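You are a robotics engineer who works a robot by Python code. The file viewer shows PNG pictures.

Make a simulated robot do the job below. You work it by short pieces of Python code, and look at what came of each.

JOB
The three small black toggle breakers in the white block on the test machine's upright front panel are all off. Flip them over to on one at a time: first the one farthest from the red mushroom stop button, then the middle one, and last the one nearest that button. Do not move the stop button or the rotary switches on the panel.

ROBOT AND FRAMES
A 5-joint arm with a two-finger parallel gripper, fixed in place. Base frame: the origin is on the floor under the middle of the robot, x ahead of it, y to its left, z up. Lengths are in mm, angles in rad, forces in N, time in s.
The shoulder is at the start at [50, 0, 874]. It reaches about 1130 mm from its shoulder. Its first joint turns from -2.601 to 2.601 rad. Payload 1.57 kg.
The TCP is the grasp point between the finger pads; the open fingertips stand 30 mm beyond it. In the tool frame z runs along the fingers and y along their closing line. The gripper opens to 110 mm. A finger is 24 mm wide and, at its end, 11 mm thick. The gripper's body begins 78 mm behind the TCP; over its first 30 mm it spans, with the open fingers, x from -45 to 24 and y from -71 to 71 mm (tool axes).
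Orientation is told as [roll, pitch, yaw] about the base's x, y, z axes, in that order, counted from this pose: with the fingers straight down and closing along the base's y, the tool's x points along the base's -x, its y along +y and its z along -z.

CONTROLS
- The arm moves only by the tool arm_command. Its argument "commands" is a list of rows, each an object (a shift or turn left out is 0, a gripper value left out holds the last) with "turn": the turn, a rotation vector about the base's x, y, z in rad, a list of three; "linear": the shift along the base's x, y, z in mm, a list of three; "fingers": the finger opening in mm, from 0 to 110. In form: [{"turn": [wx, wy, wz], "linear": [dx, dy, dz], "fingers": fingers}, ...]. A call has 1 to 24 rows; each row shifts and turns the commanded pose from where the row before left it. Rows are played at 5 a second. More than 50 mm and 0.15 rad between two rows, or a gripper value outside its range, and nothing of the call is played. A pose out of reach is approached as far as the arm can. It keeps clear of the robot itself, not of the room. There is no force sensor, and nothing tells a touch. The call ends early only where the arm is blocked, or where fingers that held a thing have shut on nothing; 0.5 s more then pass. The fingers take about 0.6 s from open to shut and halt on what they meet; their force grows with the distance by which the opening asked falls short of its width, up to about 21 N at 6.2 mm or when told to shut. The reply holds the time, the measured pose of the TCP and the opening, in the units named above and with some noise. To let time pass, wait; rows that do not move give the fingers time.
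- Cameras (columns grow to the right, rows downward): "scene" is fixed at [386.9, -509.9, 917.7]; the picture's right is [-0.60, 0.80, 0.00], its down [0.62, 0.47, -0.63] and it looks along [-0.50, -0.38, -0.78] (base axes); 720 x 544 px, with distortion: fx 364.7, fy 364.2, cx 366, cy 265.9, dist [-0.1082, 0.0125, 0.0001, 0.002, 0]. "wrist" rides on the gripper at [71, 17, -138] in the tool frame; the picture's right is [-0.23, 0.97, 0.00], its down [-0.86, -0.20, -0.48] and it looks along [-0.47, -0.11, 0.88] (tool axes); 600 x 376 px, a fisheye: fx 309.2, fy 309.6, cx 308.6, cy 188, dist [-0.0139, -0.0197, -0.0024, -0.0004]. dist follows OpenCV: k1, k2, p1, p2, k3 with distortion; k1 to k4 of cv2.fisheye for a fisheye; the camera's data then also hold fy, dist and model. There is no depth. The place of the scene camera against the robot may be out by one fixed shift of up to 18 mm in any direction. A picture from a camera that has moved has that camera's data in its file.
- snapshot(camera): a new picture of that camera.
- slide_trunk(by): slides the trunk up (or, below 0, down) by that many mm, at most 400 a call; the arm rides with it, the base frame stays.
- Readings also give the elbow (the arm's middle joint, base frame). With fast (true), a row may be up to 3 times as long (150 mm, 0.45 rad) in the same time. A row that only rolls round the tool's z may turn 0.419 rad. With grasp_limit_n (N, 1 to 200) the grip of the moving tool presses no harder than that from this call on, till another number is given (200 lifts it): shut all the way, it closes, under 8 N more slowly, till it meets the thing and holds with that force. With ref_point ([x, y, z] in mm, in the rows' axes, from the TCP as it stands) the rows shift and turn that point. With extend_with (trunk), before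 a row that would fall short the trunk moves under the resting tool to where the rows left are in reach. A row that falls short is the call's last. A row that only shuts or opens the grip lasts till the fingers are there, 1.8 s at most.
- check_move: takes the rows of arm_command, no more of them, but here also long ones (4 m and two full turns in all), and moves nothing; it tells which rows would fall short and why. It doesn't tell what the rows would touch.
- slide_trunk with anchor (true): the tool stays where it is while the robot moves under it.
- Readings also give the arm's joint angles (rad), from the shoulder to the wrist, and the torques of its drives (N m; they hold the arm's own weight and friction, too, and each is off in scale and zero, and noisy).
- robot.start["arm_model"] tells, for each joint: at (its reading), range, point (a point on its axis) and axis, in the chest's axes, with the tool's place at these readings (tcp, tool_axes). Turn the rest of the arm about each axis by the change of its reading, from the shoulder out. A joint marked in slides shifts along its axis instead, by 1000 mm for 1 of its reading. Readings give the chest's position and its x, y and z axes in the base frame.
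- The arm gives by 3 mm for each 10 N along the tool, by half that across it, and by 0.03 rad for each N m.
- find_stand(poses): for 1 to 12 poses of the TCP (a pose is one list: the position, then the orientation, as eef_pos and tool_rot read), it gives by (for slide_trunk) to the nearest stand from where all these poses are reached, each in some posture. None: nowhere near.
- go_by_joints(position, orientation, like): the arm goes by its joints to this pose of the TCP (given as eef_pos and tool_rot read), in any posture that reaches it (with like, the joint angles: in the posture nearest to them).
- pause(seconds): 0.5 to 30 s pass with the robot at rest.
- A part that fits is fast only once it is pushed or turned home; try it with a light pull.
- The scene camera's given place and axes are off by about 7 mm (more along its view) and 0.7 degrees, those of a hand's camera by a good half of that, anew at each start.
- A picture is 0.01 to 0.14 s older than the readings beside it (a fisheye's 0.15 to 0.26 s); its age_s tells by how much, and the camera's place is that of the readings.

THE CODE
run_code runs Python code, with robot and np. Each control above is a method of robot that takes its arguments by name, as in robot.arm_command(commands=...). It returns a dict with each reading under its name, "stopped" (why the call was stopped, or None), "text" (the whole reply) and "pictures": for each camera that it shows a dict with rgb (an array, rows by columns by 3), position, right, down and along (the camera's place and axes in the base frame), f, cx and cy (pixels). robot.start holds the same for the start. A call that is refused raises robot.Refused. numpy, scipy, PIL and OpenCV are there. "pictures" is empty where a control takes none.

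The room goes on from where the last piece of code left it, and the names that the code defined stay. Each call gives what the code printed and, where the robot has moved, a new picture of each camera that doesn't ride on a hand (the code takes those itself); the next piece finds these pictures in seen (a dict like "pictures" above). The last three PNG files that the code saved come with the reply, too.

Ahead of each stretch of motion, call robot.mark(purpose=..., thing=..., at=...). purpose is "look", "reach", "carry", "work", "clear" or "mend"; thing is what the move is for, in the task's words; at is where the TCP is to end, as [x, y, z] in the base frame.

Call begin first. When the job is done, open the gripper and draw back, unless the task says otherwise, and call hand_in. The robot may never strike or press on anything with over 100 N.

Request:
begin()

```text
The code runs in /workdir/runs/start0.
time_s: 0.0
eef_pos: [155.9, -568.6, 636.4]
tool_rot: [0.0, -0.002, 0.0]
width: 109.9
joint angles: [1.384, 0.0, 0.0, 0.058, 0.0, -1.571, -1.386]
joint torques: [-0.1, 0.03, 0.11, 0.28, -0.02, -0.01, 0.01]
elbow: [139.8, -472.8, 872.5]
trunk travel left (down, up): [-369.0, 601.0]
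chest position: [-0.9, -0.0, 872.9]
chest axes: [[1.0, 0.0002, 0.0001], [-0.0002, 1.0, 0.0], [-0.0001, 0.0, 1.0]]
at 0 s; pictures: scene
```

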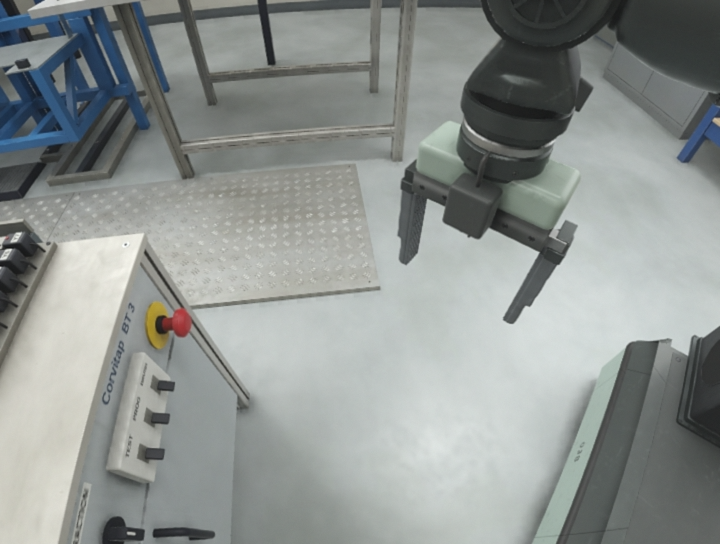

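```python
from PIL import Image
import cv2
s=robot.start
for k,v in s.items():
    if k!='pictures': print(k, v)
for c,p in s['pictures'].items():
    print(c,{k:v for k,v in p.items() if k!='rgb'})
w=robot.snapshot(camera='wrist')
print(w['text'])
pw=w['pictures']['wrist']
print({k:v for k,v in pw.items() if k!='rgb'})
Image.fromarray(pw['rgb']).resize((1200,752),Image.LANCZOS).save('w0.png')
sc=s['pictures']['scene']
Image.fromarray(sc['rgb']).crop((60,270,260,544)).resize((800,1096),Image.LANCZOS).save('s0.png')
```

```text
stopped None
text time_s: 0.0
eef_pos: [155.9, -568.6, 636.4]
tool_rot: [0.0, -0.002, 0.0]
width: 109.9
joint angles: [1.384, 0.0, 0.0, 0.058, 0.0, -1.571, -1.386]
joint torques: [-0.1, 0.03, 0.11, 0.28, -0.02, -0.01, 0.01]
elbow: [139.8, -472.8, 872.5]
trunk travel left (down, up): [-369.0, 601.0]
chest position: [-0.9, -0.0, 872.9]
chest axes: [[1.0, 0.0002, 0.0001], [-0.0002, 1.0, 0.0], [-0.0001, 0.0, 1.0]]
time_s 0.0
eef_pos [155.9, -568.6, 636.4]
tool_rot [0.0, -0.002, 0.0]
width 109.9
joint angles [1.384, 0.0, 0.0, 0.058, 0.0, -1.571, -1.386]
joint torques [-0.1, 0.03, 0.11, 0.28, -0.02, -0.01, 0.01]
elbow [139.8, -472.8, 872.5]
trunk travel left (down, up) [-369.0, 601.0]
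chest position [-0.9, -0.0, 872.9]
chest axes [[1.0, 0.0002, 0.0001], [-0.0002, 1.0, 0.0], [-0.0001, 0.0, 1.0]]
arm_model {'at': [1.38492, 0.00017, 0.0, 0.05829, 0.00017, -1.57045, -1.38527], 'range': [[-2.56563, 2.56563], [0.0, 0.0], [0.0, 0.0], [0.0, 0.38397], [-2.86234, 2.86234], [-2.00713, 2.00713], [-3.00197, 3.00197]], 'point': [[50.1, 0.0, -109.9], [50.1, 0.0, 0.1], [124.0, -393.1, 0.2], [138.5, -470.0, 0.2], [138.5, -470.0, 0.2], [156.9, -568.3, 0.2], [156.9, -568.3, -64.8]], 'axis': [[-0.0001, 0.0, -1.0], [0.0, 0.0, 0.0], [0.0, 0.0, 0.0], [0.1848, -0.9828, 0.0], [0.1848, -0.9828, 0.0], [-0.9828, -0.1848, 0.0], [0.0001, -0.0004, -1.0]], 'slides': [False, False, False, True, False, False, False], 'tcp': [157.0, -568.4, -237.8], 'tool_axes': [[-1.0, -0.0003, -0.0001], [-0.0003, 1.0, -0.0004], [0.0001, -0.0004, -1.0]]}
scene {'position': array([ 386.9, -509.9,  917.7]), 'right': array([-0.6019,  0.7986,  0.    ]), 'down': array([ 0.6231,  0.4696, -0.6254]), 'along': array([-0.4994, -0.3764, -0.7803]), 'f': 364.7, 'cx': 366.0, 'cy': 265.9, 'fy': 364.2, 'dist': array([-1.082e-01,  1.250e-02,  1.000e-04,  2.000e-03,  0.000e+00]), 'model': 'radial', 'age_s': 0.038}
wrist {'position': array([  84.9, -551.5,  774. ]), 'right': array([ 0.2264,  0.9741, -0.0015]), 'down': array([ 0.8556, -0.1981,  0.4782]), 'along': array([ 0.4655, -0.1095, -0.8782]), 'f': 309.2, 'cx': 308.6, 'cy': 188.0, 'fy': 309.6, 'dist': array([-0.0139, -0.0197, -0.0024, -0.0004]), 'model': 'fisheye', 'age_s': 0.182}
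taken
{'position': array([  84.9, -551.5,  774. ]), 'right': array([ 0.2264,  0.9741, -0.0015]), 'down': array([ 0.8556, -0.1981,  0.4782]), 'along': array([ 0.4655, -0.1095, -0.8782]), 'f': 309.2, 'cx': 308.6, 'cy': 188.0, 'fy': 309.6, 'dist': array([-0.0139, -0.0197, -0.0024, -0.0004]), 'model': 'fisheye', 'age_s': 0.182}
at 0 s; pictures: w0.png, s0.png
```

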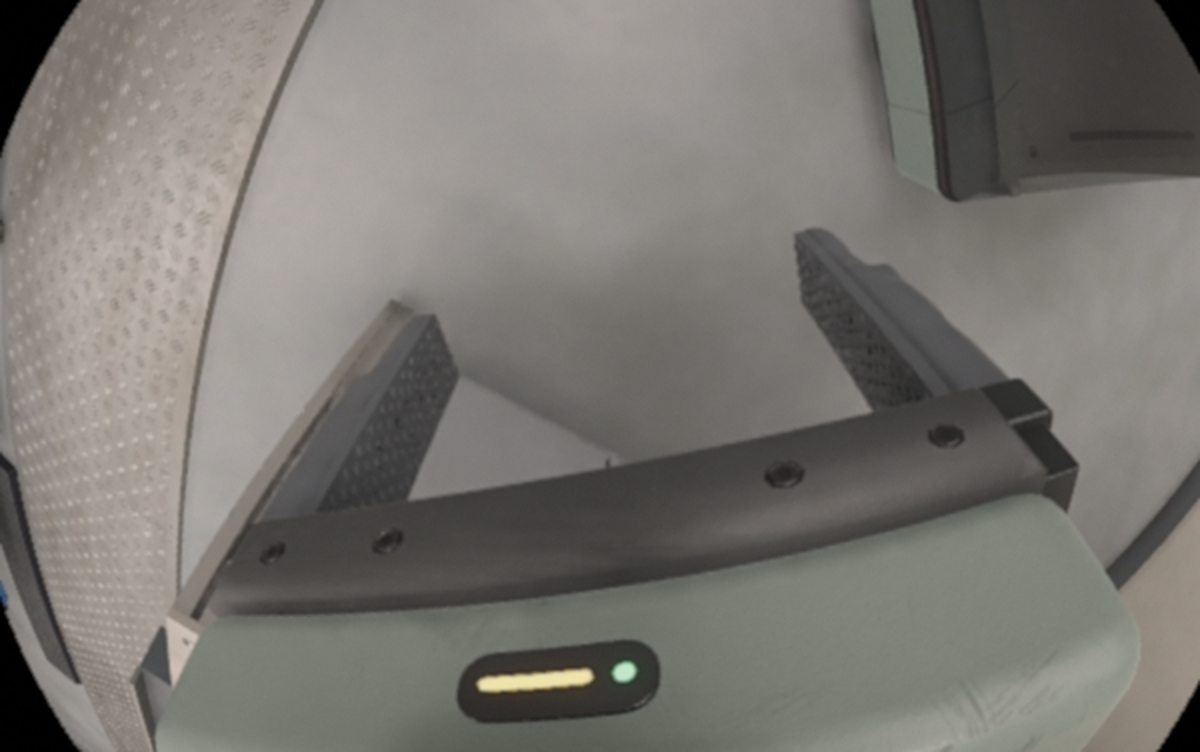

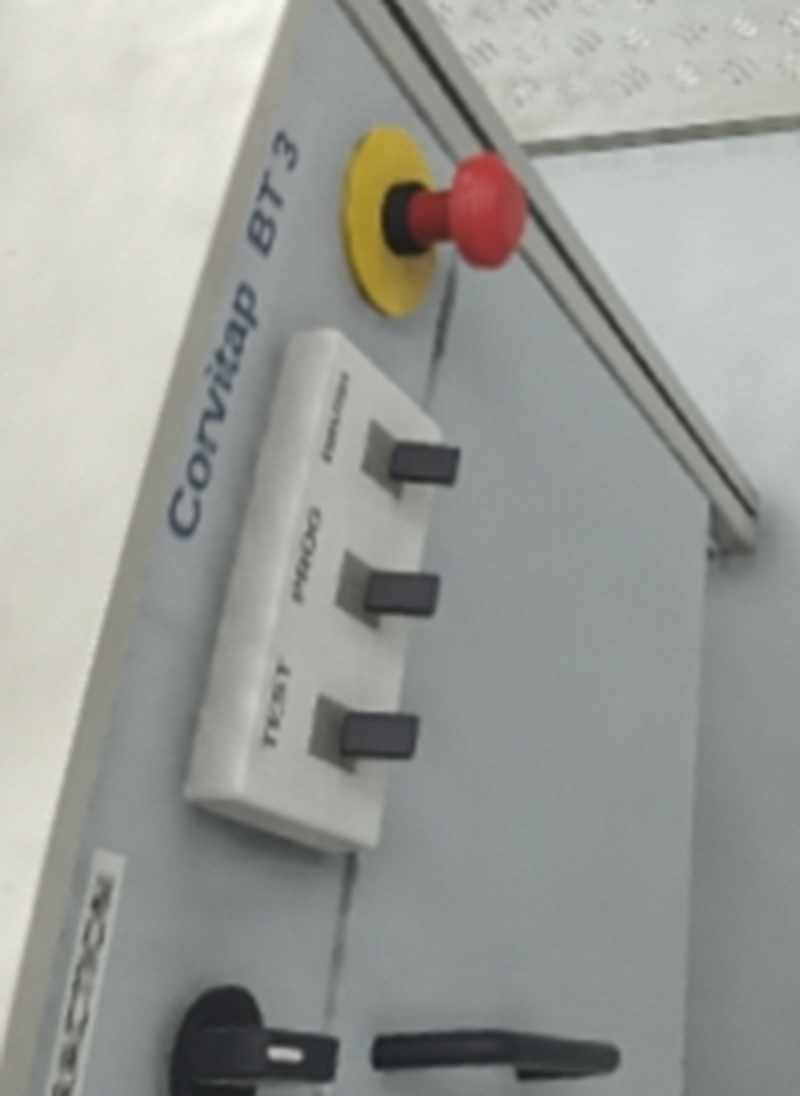

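```python
def ray(p,u,v):
    K=np.array([[p['f'],0,p['cx']],[0,p['fy'],p['cy']],[0,0,1.]])
    pt=np.array([[[u,v]]],float)
    if p['model']=='fisheye':
        x,y=cv2.fisheye.undistortPoints(pt,K,np.array(p['dist'],float))[0,0]
    else:
        x,y=cv2.undistortPointsIter(pt,K,np.array(p['dist'],float),None,None,(3,100,1e-9))[0,0]
    d=x*p['right']+y*p['down']+p['along']
    return np.array(p['position'],float),d/np.linalg.norm(d)
def proj(p,X):
    X=np.atleast_2d(np.array(X,float))-p['position']
    C=np.stack([X@p['right'],X@p['down'],X@p['along']],1)
    K=np.array([[p['f'],0,p['cx']],[0,p['fy'],p['cy']],[0,0,1.]])
    if p['model']=='fisheye':
        return cv2.fisheye.projectPoints(C[None],np.zeros(3),np.zeros(3),K,np.array(p['dist'],float))[0][0]
    return cv2.projectPoints(C,np.zeros(3),np.zeros(3),K,np.array(p['dist'],float))[0][:,0]
def hit(p,u,v,n,P0):
    o,d=ray(p,u,v); n=np.array(n,float)
    return o+d*((np.array(P0)-o)@n)/(d@n)
def crop(p,box,k,name,grid=10):
    im=Image.fromarray(p['rgb']).crop(box).resize(((box[2]-box[0])*k,(box[3]-box[1])*k),Image.BICUBIC)
    a=np.array(im)
    for x in range((box[0]//grid+1)*grid,box[2],grid):
        X=int((x-box[0]+.5)*k); cv2.line(a,(X,0),(X,8),(255,0,0),1); cv2.putText(a,str(x),(X-12,20),0,.35,(255,0,0))
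    for y in range((box[1]//grid+1)*grid,box[3],grid):
        Y=int((y-box[1]+.5)*k); cv2.line(a,(0,Y),(8,Y),(255,0,0),1); cv2.putText(a,str(y),(10,Y+4),0,.35,(255,0,0))
    Image.fromarray(a).save(name); return a
np.set_printoptions(precision=3,suppress=True)
foot=hit(sc,248,407,[0,0,1],[0,0,0]);print(foot)
o,d=ray(sc,144,234)
for z in (600,650,700,750,800):
    print(z,hit(sc,144,234,[0,0,1],[0,0,z]),hit(sc,60,543,[0,0,1],[0,0,z]),hit(sc,57,243,[0,0,1],[0,0,z]))
print(proj(sc,[[155.9,-568.6+55,606.4],[155.9,-568.6-55,606.4]]))
crop(sc,(100,210,280,430),5,'a.png')
crop(sc,(90,340,190,500),7,'b.png')
```

```text
[ 342.706 -915.879    0.   ]
600 [ 311.199 -918.391  600.   ] [ 544.572 -687.382  600.   ] [  394.778 -1006.785   600.   ]
650 [ 323.113 -854.102  650.   ] [ 519.757 -659.45   650.   ] [ 393.538 -928.584  650.   ]
700 [ 335.027 -789.814  700.   ] [ 494.943 -631.517  700.   ] [ 392.298 -850.384  700.   ]
750 [ 346.941 -725.525  750.   ] [ 470.128 -603.585  750.   ] [ 391.058 -772.184  750.   ]
800 [ 358.855 -661.236  800.   ] [ 445.314 -575.653  800.   ] [ 389.819 -693.983  800.   ]
[[501.951 314.762]
 [409.827 263.503]]
at 0 s; pictures: a.png, b.png
```

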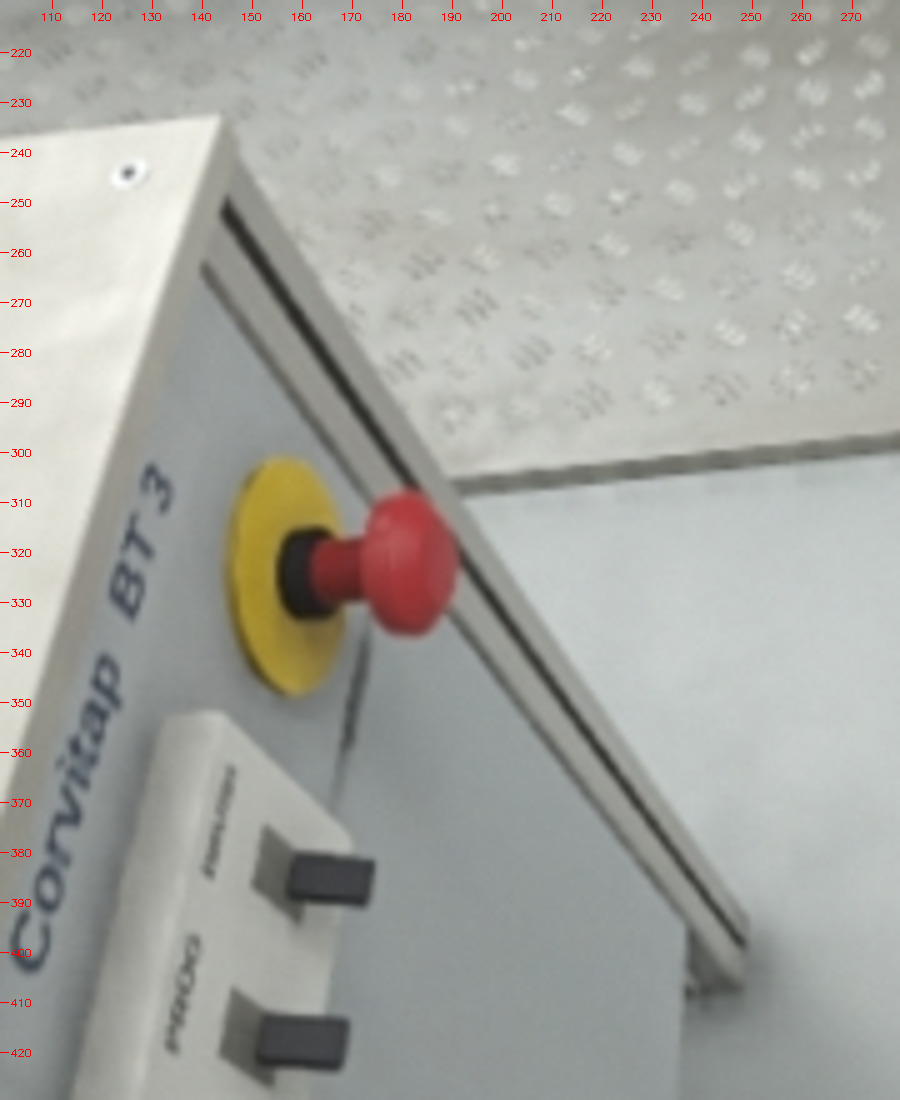

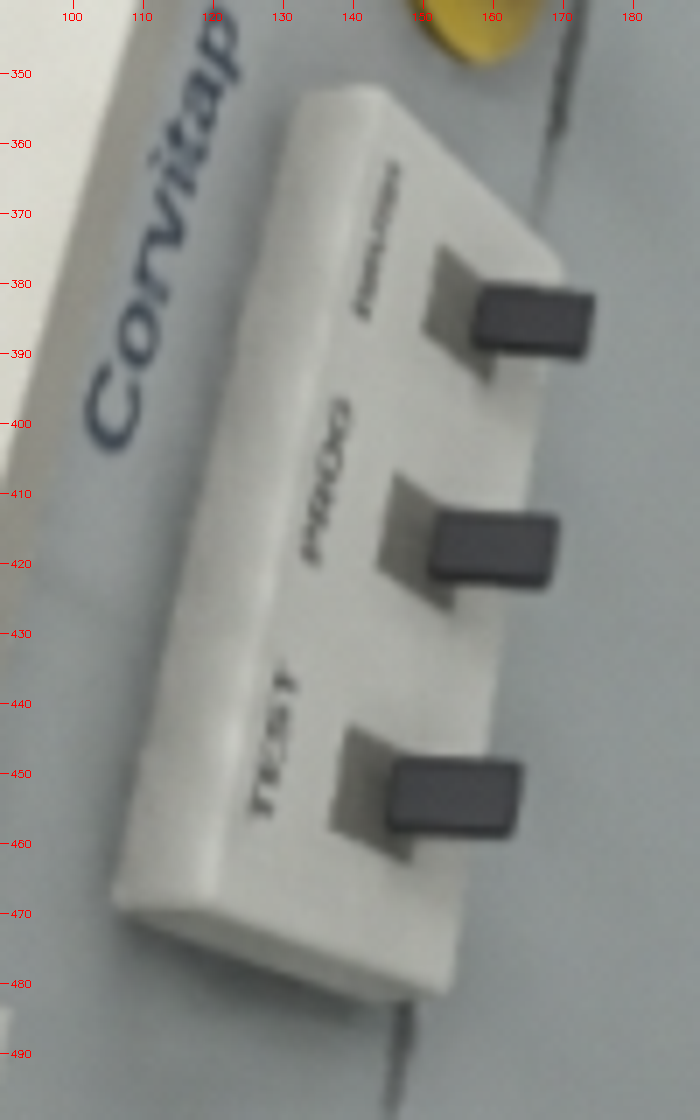

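```python
crop(pw,(50,130,250,376),5,'a.png')
crop(sc,(385,150,600,340),5,'b.png')
crop(pw,(380,100,550,250),6,'c.png')
```

```text
at 0 s; pictures: a.png, b.png, c.png
```

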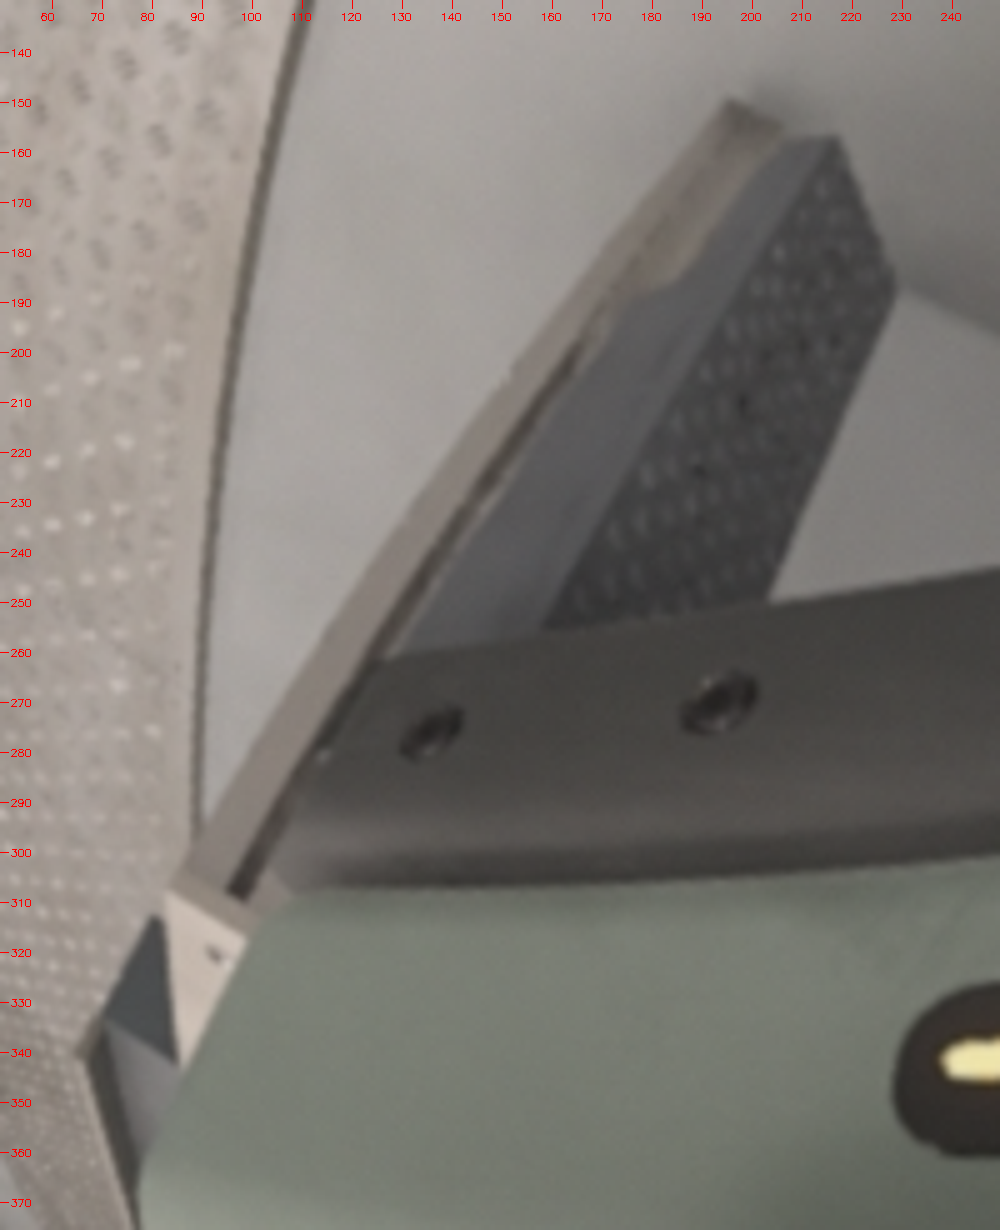

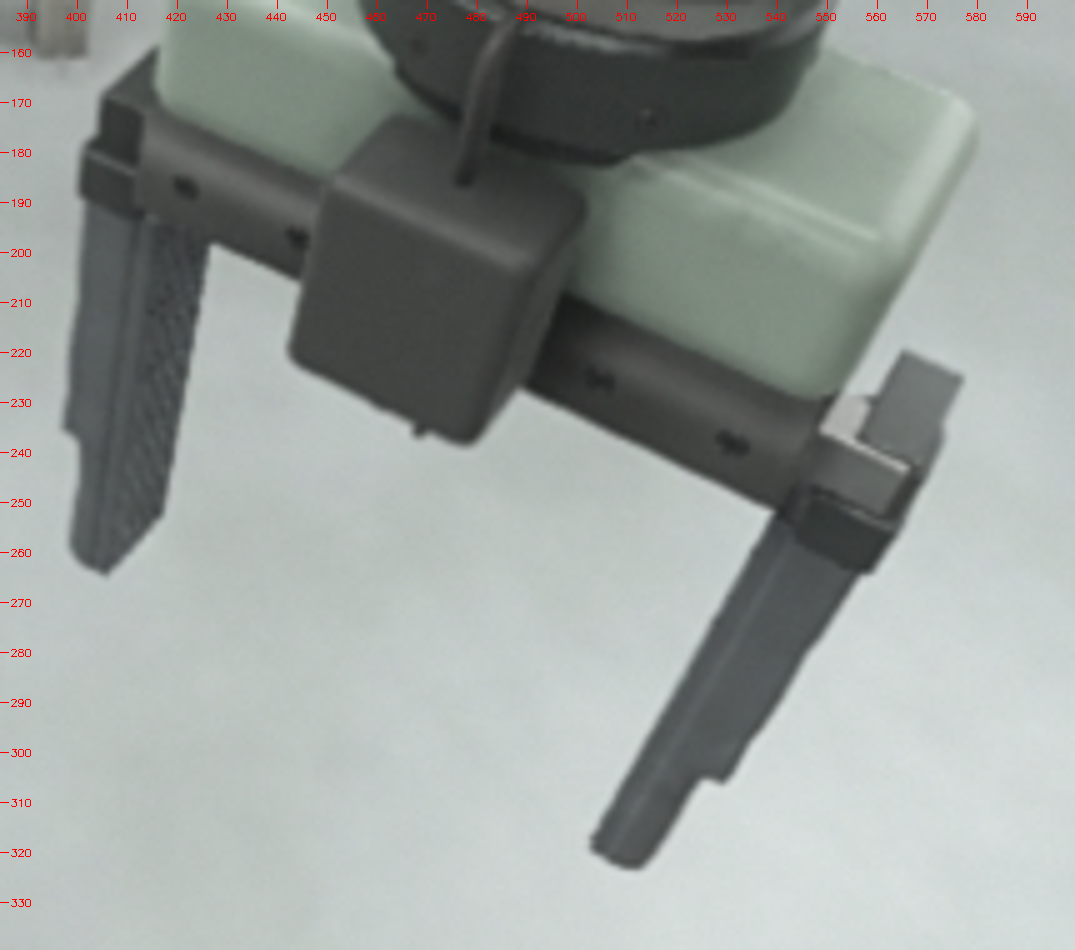

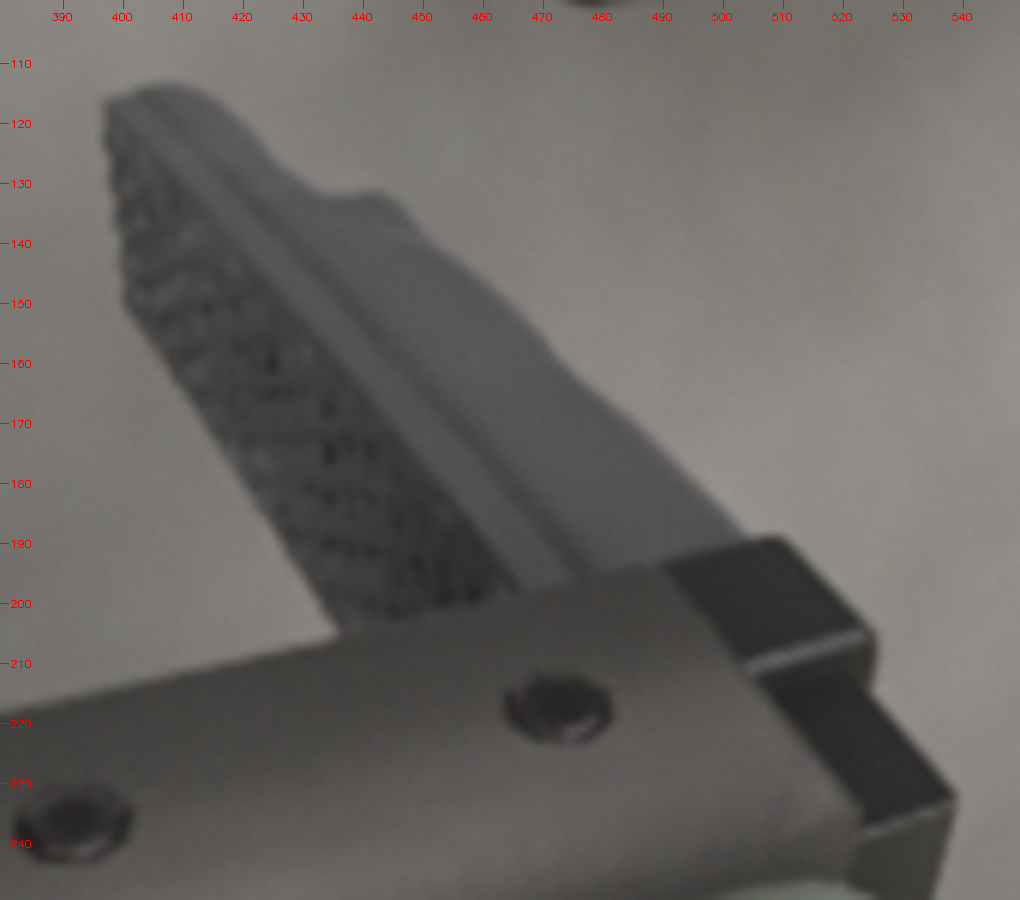

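```python
def tri(rs):
    A=np.zeros((3,3));b=np.zeros(3)
    for o,d in rs:
        M=np.eye(3)-np.outer(d,d);A+=M;b+=M@o
    X=np.linalg.solve(A,b)
    return X,[round(float(np.linalg.norm(np.cross(X-o,d))),1) for o,d in rs]
print('corner',tri([ray(sc,143.5,233),ray(pw,83,307.5)]))
print('screw',tri([ray(sc,125.2,244),ray(pw,92.5,320)]))
print('foot',tri([ray(sc,249.5,392.5),ray(pw,195.5,148.5)]))
for z in (590,600,610):
    A=hit(sc,143.5,233,[0,0,1],[0,0,z]);B=hit(sc,59,543,[0,0,1],[0,0,z]);C=hit(sc,57,243,[0,0,1],[0,0,z])
    t=(B-A)/np.linalg.norm(B-A); n=np.array([-t[1],t[0],0]); 
    print(z,A,t,n,(C-A)/np.linalg.norm(C-A))
    for nm,u,v,off in [('estop',157,325,0),('blk top back',106,467,0),('blk top fr',120,468,12),('blk bot fr',153,481,12),('t1',146,453,12),('t2',152,417.5,12),('t3',158,385,12),('t1tip',163,454,28),('rot',114,535,0)]:
        print('  ',nm,hit(sc,u,v,n,A+off*n))
print(proj(pw,[[155.9-12,-568.6+55,606.4],[155.9+12,-568.6+55,606.4],[155.9-12,-568.6-55,606.4],[155.9+12,-568.6-55,606.4]]))
print(proj(sc,[[155.9-12,-568.6+55,606.4],[155.9+12,-568.6+55,606.4],[155.9-12,-568.6-55,606.4],[155.9+12,-568.6-55,606.4]]))
```

```text
corner (array([ 308.034, -940.326,  575.747]), [7.3, 7.3])
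screw (array([ 334.918, -942.391,  576.363]), [7.4, 7.4])
foot (array([ 311.741, -952.938,  -38.001]), [5.1, 5.1])
590 [ 308.24  -933.516  590.   ] [0.71  0.704 0.   ] [-0.704  0.71   0.   ] [ 0.699 -0.716  0.   ]
   estop [ 371.486 -870.801  505.216]
   blk top back [ 502.21  -741.173  545.191]
   blk top fr [ 494.175 -732.241  540.061]
   blk bot fr [ 495.323 -731.103  469.637]
   t1 [ 477.093 -749.18   494.626]
   t2 [ 448.625 -777.409  494.476]
   t3 [ 420.061 -805.734  494.116]
   t1tip [ 466.103 -737.545  486.093]
   rot [ 543.537 -700.192  511.574]
600 [ 310.641 -920.589  600.   ] [0.71  0.704 0.   ] [-0.704  0.71   0.   ] [ 0.699 -0.716  0.   ]
   estop [ 371.956 -859.788  517.803]
   blk top back [ 498.691 -734.116  556.558]
   blk top fr [ 490.733 -725.108  552.177]
   blk bot fr [ 491.844 -724.006  484.013]
   t1 [ 474.199 -741.503  508.2  ]
   t2 [ 446.645 -768.826  508.055]
   t3 [ 418.997 -796.242  507.706]
   t1tip [ 463.375 -729.703  500.96 ]
   rot [ 538.757 -694.385  523.967]
610 [ 313.041 -907.662  610.   ] [0.71  0.704 0.   ] [-0.704  0.71   0.   ] [ 0.699 -0.716  0.   ]
   estop [ 372.427 -848.775  530.391]
   blk top back [ 495.172 -727.058  567.925]
   blk top fr [ 487.291 -717.974  564.293]
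   blk bot fr [ 488.365 -716.908  498.389]
   t1 [ 471.305 -733.825  521.774]
   t2 [ 444.664 -760.243  521.634]
   t3 [ 417.933 -786.751  521.297]
   t1tip [ 460.647 -721.862  515.827]
   rot [ 533.978 -688.578  536.36 ]
[[396.224 123.45 ]
 [400.613 160.605]
 [215.944 162.796]
 [228.819 196.039]]
[[506.756 306.612]
 [496.96  323.187]
 [415.628 256.86 ]
 [403.841 270.354]]
at 0 s; pictures: none, as the robot has not moved
```

```python
from scipy.spatial.transform import Rotation as Rot
R0=np.diag([-1.,1,-1])
def R_of(rpy): return Rot.from_euler('xyz',rpy).as_matrix()@R0
def rpy_of(R): return Rot.from_matrix(R@R0.T).as_euler('xyz')
t=np.array([.71,.704,0]);t/=np.linalg.norm(t);n=np.array([-t[1],t[0],0]);up=np.array([0,0,1.])
def Rtool(tilt):
    z=-n*np.cos(tilt)-up*np.sin(tilt); x=-t; return np.stack([x,np.cross(z,x),z],1)
Rg=Rtool(np.radians(15)); print(rpy_of(Rg))
T1=np.array([477,-749,495.])
Ppre=T1+n*110+up*(0)
print(Ppre)
p0=np.array(s['eef_pos']);Rs=R_of(s['tool_rot'])
rv=Rot.from_matrix(Rg@Rs.T).as_rotvec();print(rv,np.linalg.norm(rv))
def tr(f,**k):
    try: 
        r=f(**k);print(r['text'] if isinstance(r,dict) else r);return r
    except robot.Refused as e: print('REF',e)
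tr(robot.check_move,commands=[{'turn':rv.tolist(),'linear':(Ppre-p0).tolist()}])
tr(robot.check_move,commands=[{'linear':[0,0,-10]}]*12)
tr(robot.find_stand,poses=[list(Ppre)+list(rpy_of(Rg))])
tr(robot.find_stand,poses=[list(Ppre)+list(rpy_of(Rg)),list(T1+n*38-up*25)+list(rpy_of(Rg)),list(T1+n*38+up*5-t*80)+list(rpy_of(Rg))])
```

```text
[-1.309  0.     0.781]
[ 399.549 -670.889  495.   ]
[-1.238 -0.508  0.663] 1.4936870431026223
would fall short: row 1 (row 1: the arm can't take that pose from this posture; short by 297.0 mm and 1.484 rad; no clear posture reaches the last pose from here; with extend_with the robot looks for a place from which the rows are in reach)
would fall short: row 1, 2, 3, 4, 5, 6, 7, 8, 9, 10, 11, 12 (row 1: the arm can't take that pose from this posture; short by 10.0 mm and 0.0 rad; no clear posture reaches the last pose from here; with extend_with the robot looks for a place from which the rows are in reach)
by: None
by: None
at 0 s; pictures: scene
```

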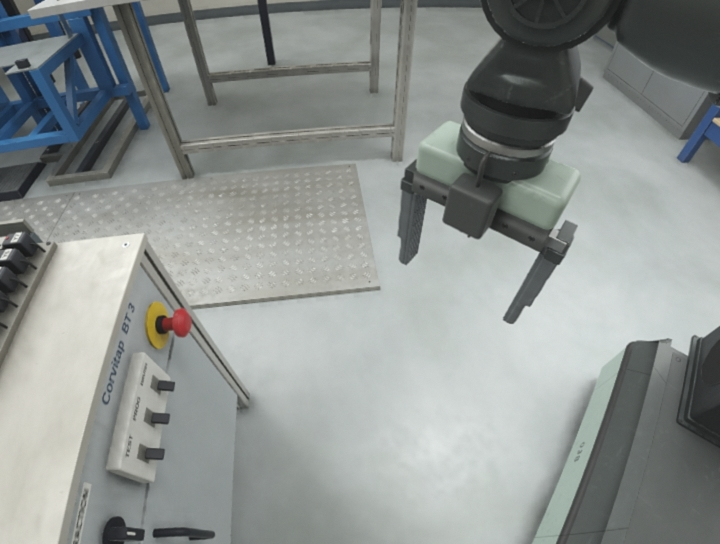

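```python
L=238.0
A0=np.array([308.24,-933.5,0.])
def path_rows(W0,Ra,W1,Rb,N,ease=True,fing=None):
    rv=Rot.from_matrix(Rb@Ra.T).as_rotvec(); rows=[];Pp=W0+L*Ra[:,2];sp=0
    for i in range(1,N+1):
        u=i/N; sN=(0.5*u+0.5*(3*u*u-2*u**3)) if ease else u
        R=Rot.from_rotvec(rv*sN).as_matrix()@Ra; P=W0+(W1-W0)*sN+L*R[:,2]
        r={'turn':(rv*(sN-sp)).tolist(),'linear':(P-Pp).tolist()}
        if fing is not None: r['fingers']=fing
        rows.append(r);Pp=P;sp=sN
    return rows
W0=p0-L*Rs[:,2];print(W0)
W1=A0+250*t+360*n;W1[2]=W0[2];print(W1,np.hypot(W1[0]-50,W1[1]))
rows=path_rows(W0,Rs,W1,Rtool(np.radians(11)),14,fing=0)
print(max(np.linalg.norm(r['turn']) for r in rows),max(np.linalg.norm(r['linear']) for r in rows))
r=tr(robot.check_move,commands=rows);print(r)
# average a few standing pictures for calibration
def snap(cam,k=4):
    rs=[robot.snapshot(camera=cam) for _ in range(k)]
    ps=[r['pictures'][cam] for r in rs]
    p=dict(ps[-1]); p['rgb']=np.mean([q['rgb'] for q in ps],0).round().astype(np.uint8)
    for key in('position','right','down','along'): p[key]=np.mean([q[key] for q in ps],0)
    p['r']={k:v for k,v in rs[-1].items() if k!='pictures'}
    return p
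S0=snap('scene');P0=snap('wrist');print(P0['r'],P0['position'])
```

```text
[ 155.424 -568.6    874.4  ]
[ 232.289 -501.839  874.4  ] 533.9208163963679
0.13799722403457992 31.848193985768905
every row is in reach
{'stopped': None, 'text': 'every row is in reach', 'every row is in reach': '', 'pictures': {}}
{'stopped': None, 'text': 'taken', 'taken': ''} [  84.9 -551.5  774. ]
at 0 s; pictures: scene
```

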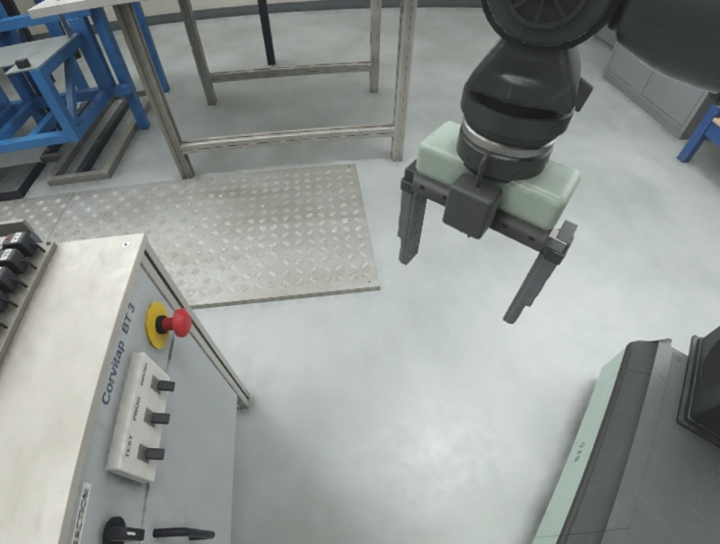

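```python
DZ=-355
Rc=Rtool(np.radians(11)); Wc=W1+up*DZ
Pend=Wc+L*Rc[:,2];print(Pend)
robot.mark(purpose='reach',thing='the toggle breaker farthest from the red stop button',at=Pend.round(1).tolist())
r1=robot.slide_trunk(by=DZ);print(r1['text'])
S1=snap('scene');P1=snap('wrist')
c=robot.check_move(commands=rows);print(c['text'])
if 'every row' in c['text'] and not r1['stopped']:
    r2=robot.arm_command(commands=rows);print(r2['text'])
    S2=snap('scene');P2=snap('wrist')
    Image.fromarray(P2['rgb']).resize((1200,752),Image.LANCZOS).save('w2.png')
```

```text
[ 396.786 -667.738  473.987]
time_s: 4.4
eef_pos: [157.4, -569.5, 279.9]
tool_rot: [0.0, -0.002, 0.0]
width: 109.9
joint angles: [1.386, 0.0, 0.0, 0.059, 0.0, -1.571, -1.386]
joint torques: [0.13, 0.04, 0.12, 0.11, -0.02, -0.03, 0.01]
elbow: [140.5, -470.4, 515.9]
trunk travel left (down, up): [-14.0, 956.0]
chest position: [-0.5, -0.6, 518.5]
chest axes: [[1.0, 0.0002, 0.0001], [-0.0002, 1.0, 0.0], [-0.0001, 0.0, 1.0]]
every row is in reach
time_s: 7.6
eef_pos: [396.6, -668.2, 471.6]
tool_rot: [-1.38, 0.001, 0.781]
width: 0.1
joint angles: [1.222, 0.0, 0.0, 0.014, 1.138, -0.468, -2.752]
joint torques: [0.34, 0.05, 0.1, 0.03, 0.55, 0.38, -0.03]
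elbow: [200.7, -406.7, 516.8]
joints allow a turn about the tool's z of: [5.76, -0.175]
trunk travel left (down, up): [-14.0, 956.0]
chest position: [0.5, -0.9, 517.4]
chest axes: [[1.0, 0.0002, 0.0], [-0.0002, 1.0, 0.0], [0.0, 0.0, 1.0]]
at 8 s; pictures: scene, w2.png
```

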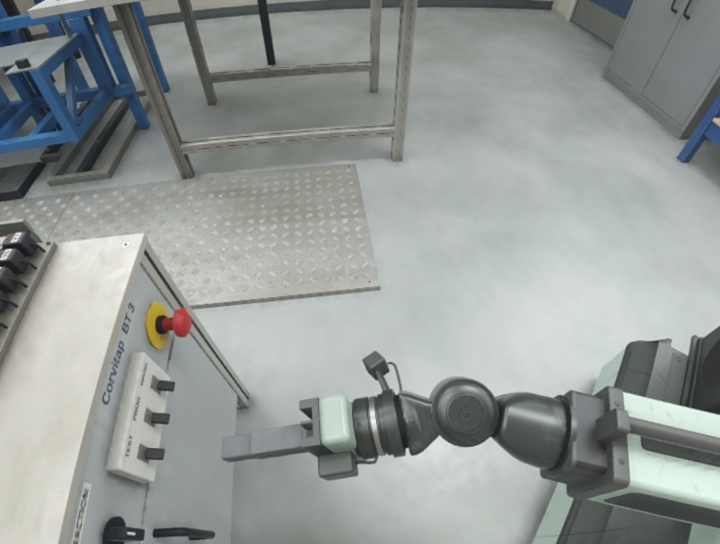

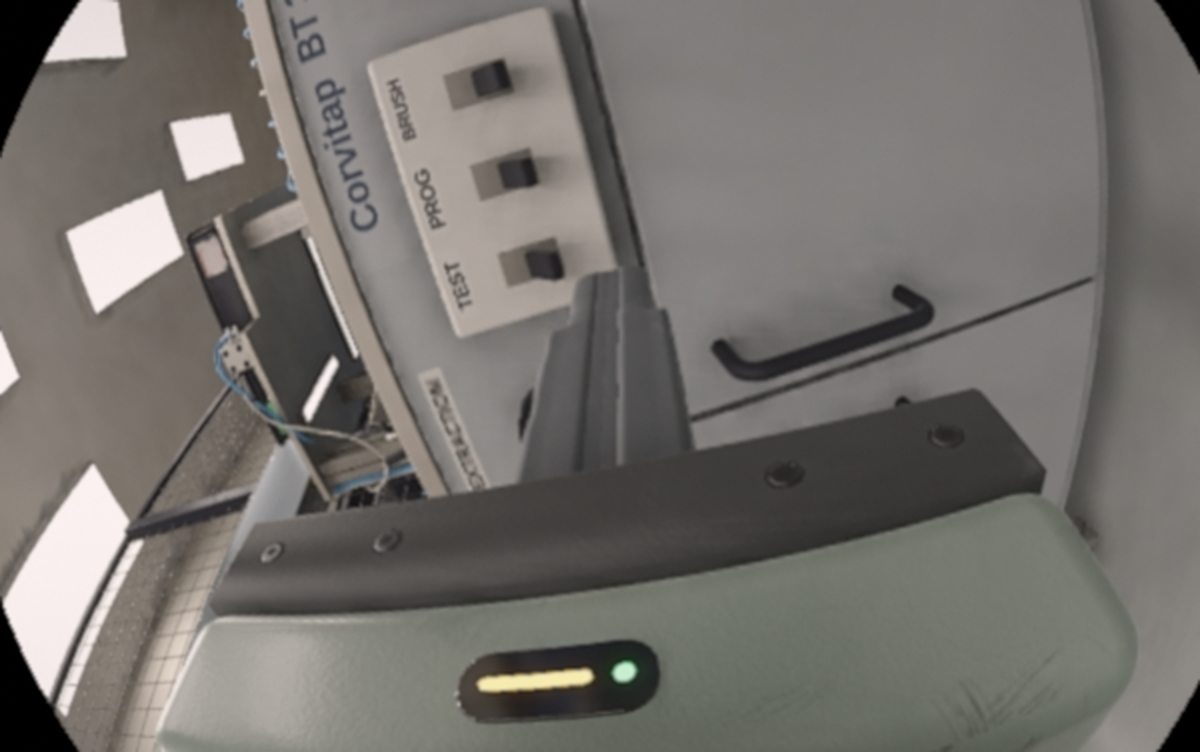

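```python
crop(P2,(175,0,345,180),6,'a.png')
crop(S2,(100,400,330,490),6,'b.png')
crop(S1,(330,250,480,400),6,'c.png')
```

```text
at 8 s; pictures: a.png, b.png, c.png
```

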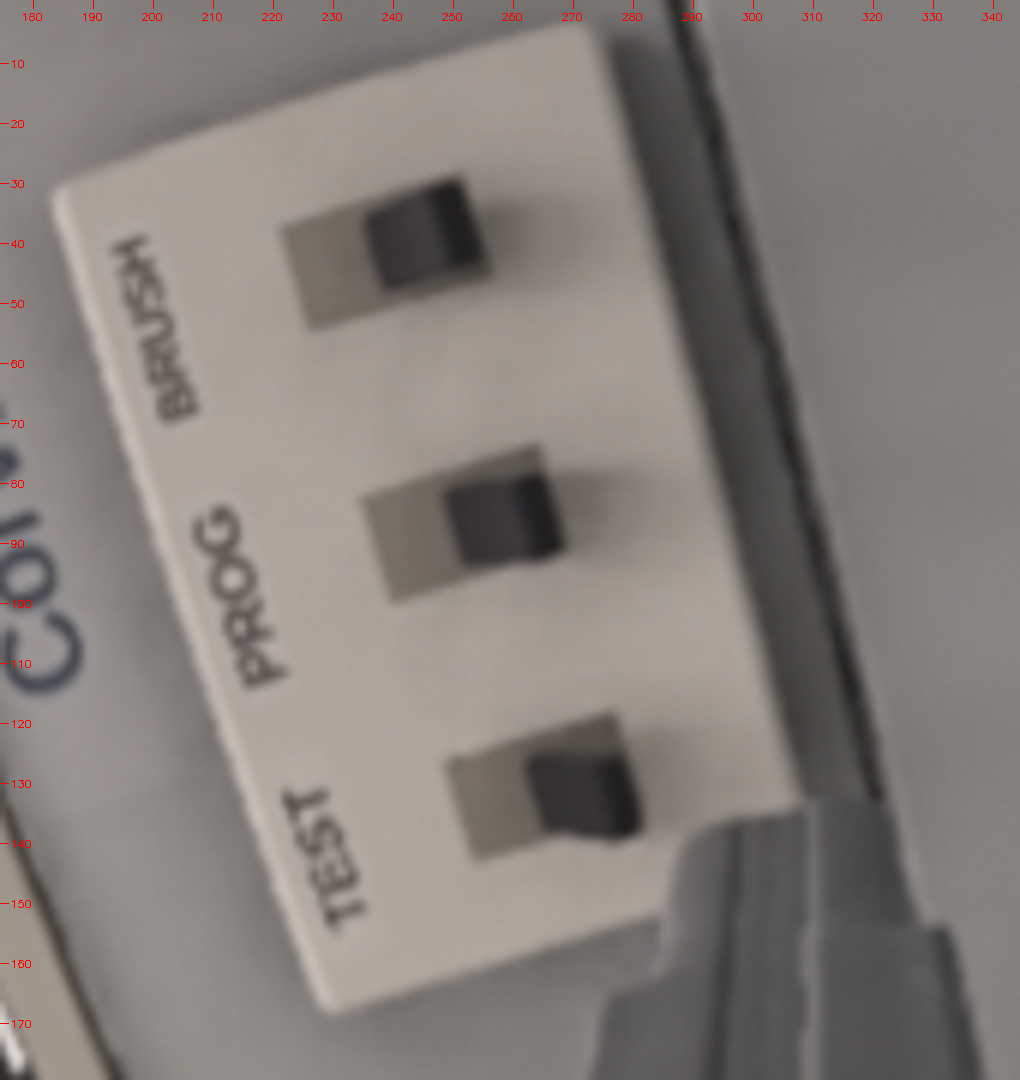

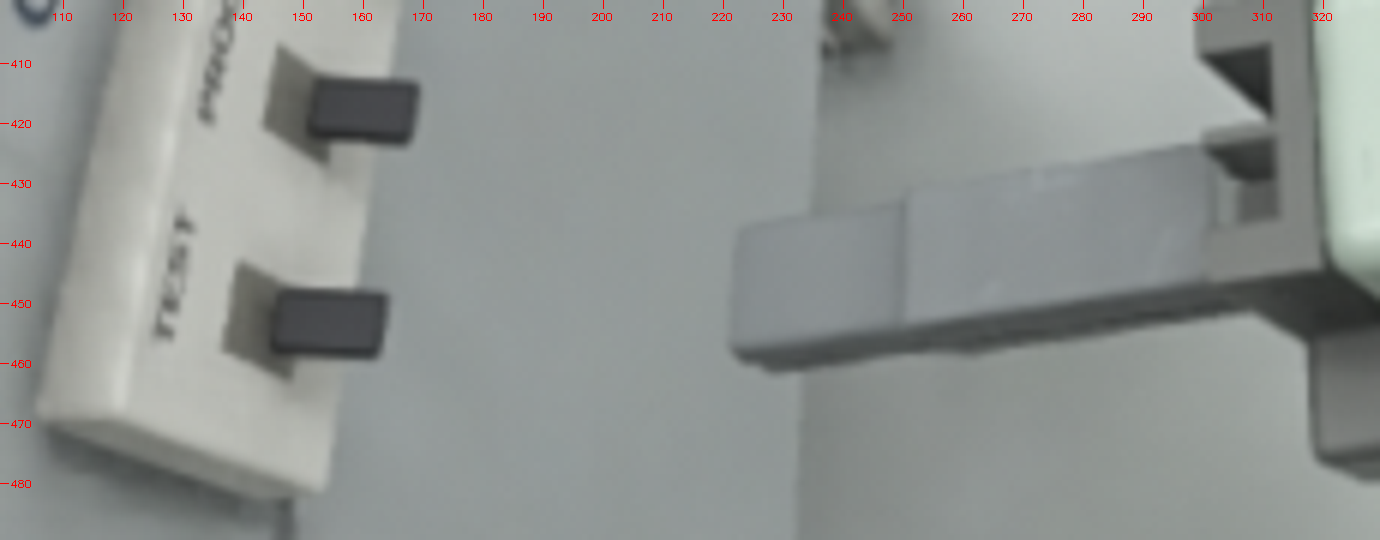

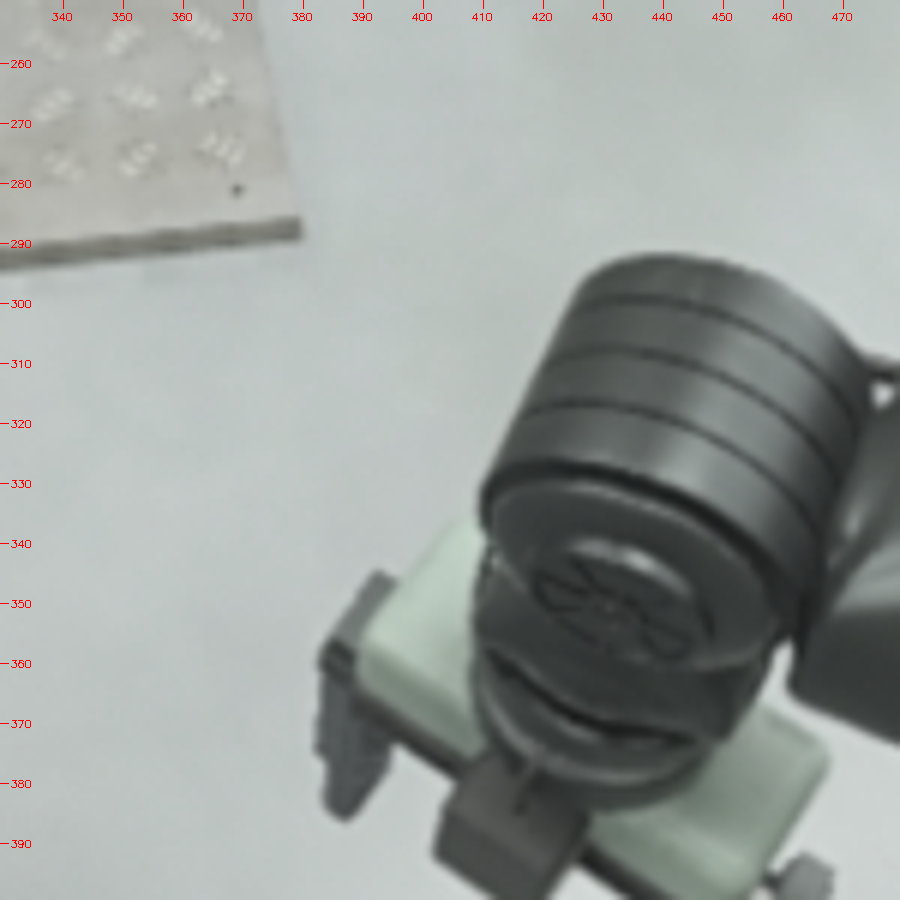

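```python
def gam(p,g=0.6):
    q=dict(p);q['rgb']=((p['rgb']/255.)**g*255).astype(np.uint8);return q
crop(gam(P2),(215,20,295,150),10,'a.png',5)
crop(gam(S2),(130,368,182,470),12,'b.png',5)
Image.fromarray(P1['rgb']).resize((1200,752),Image.LANCZOS).save('c.png')
```

```text
at 8 s; pictures: a.png, b.png, c.png
```

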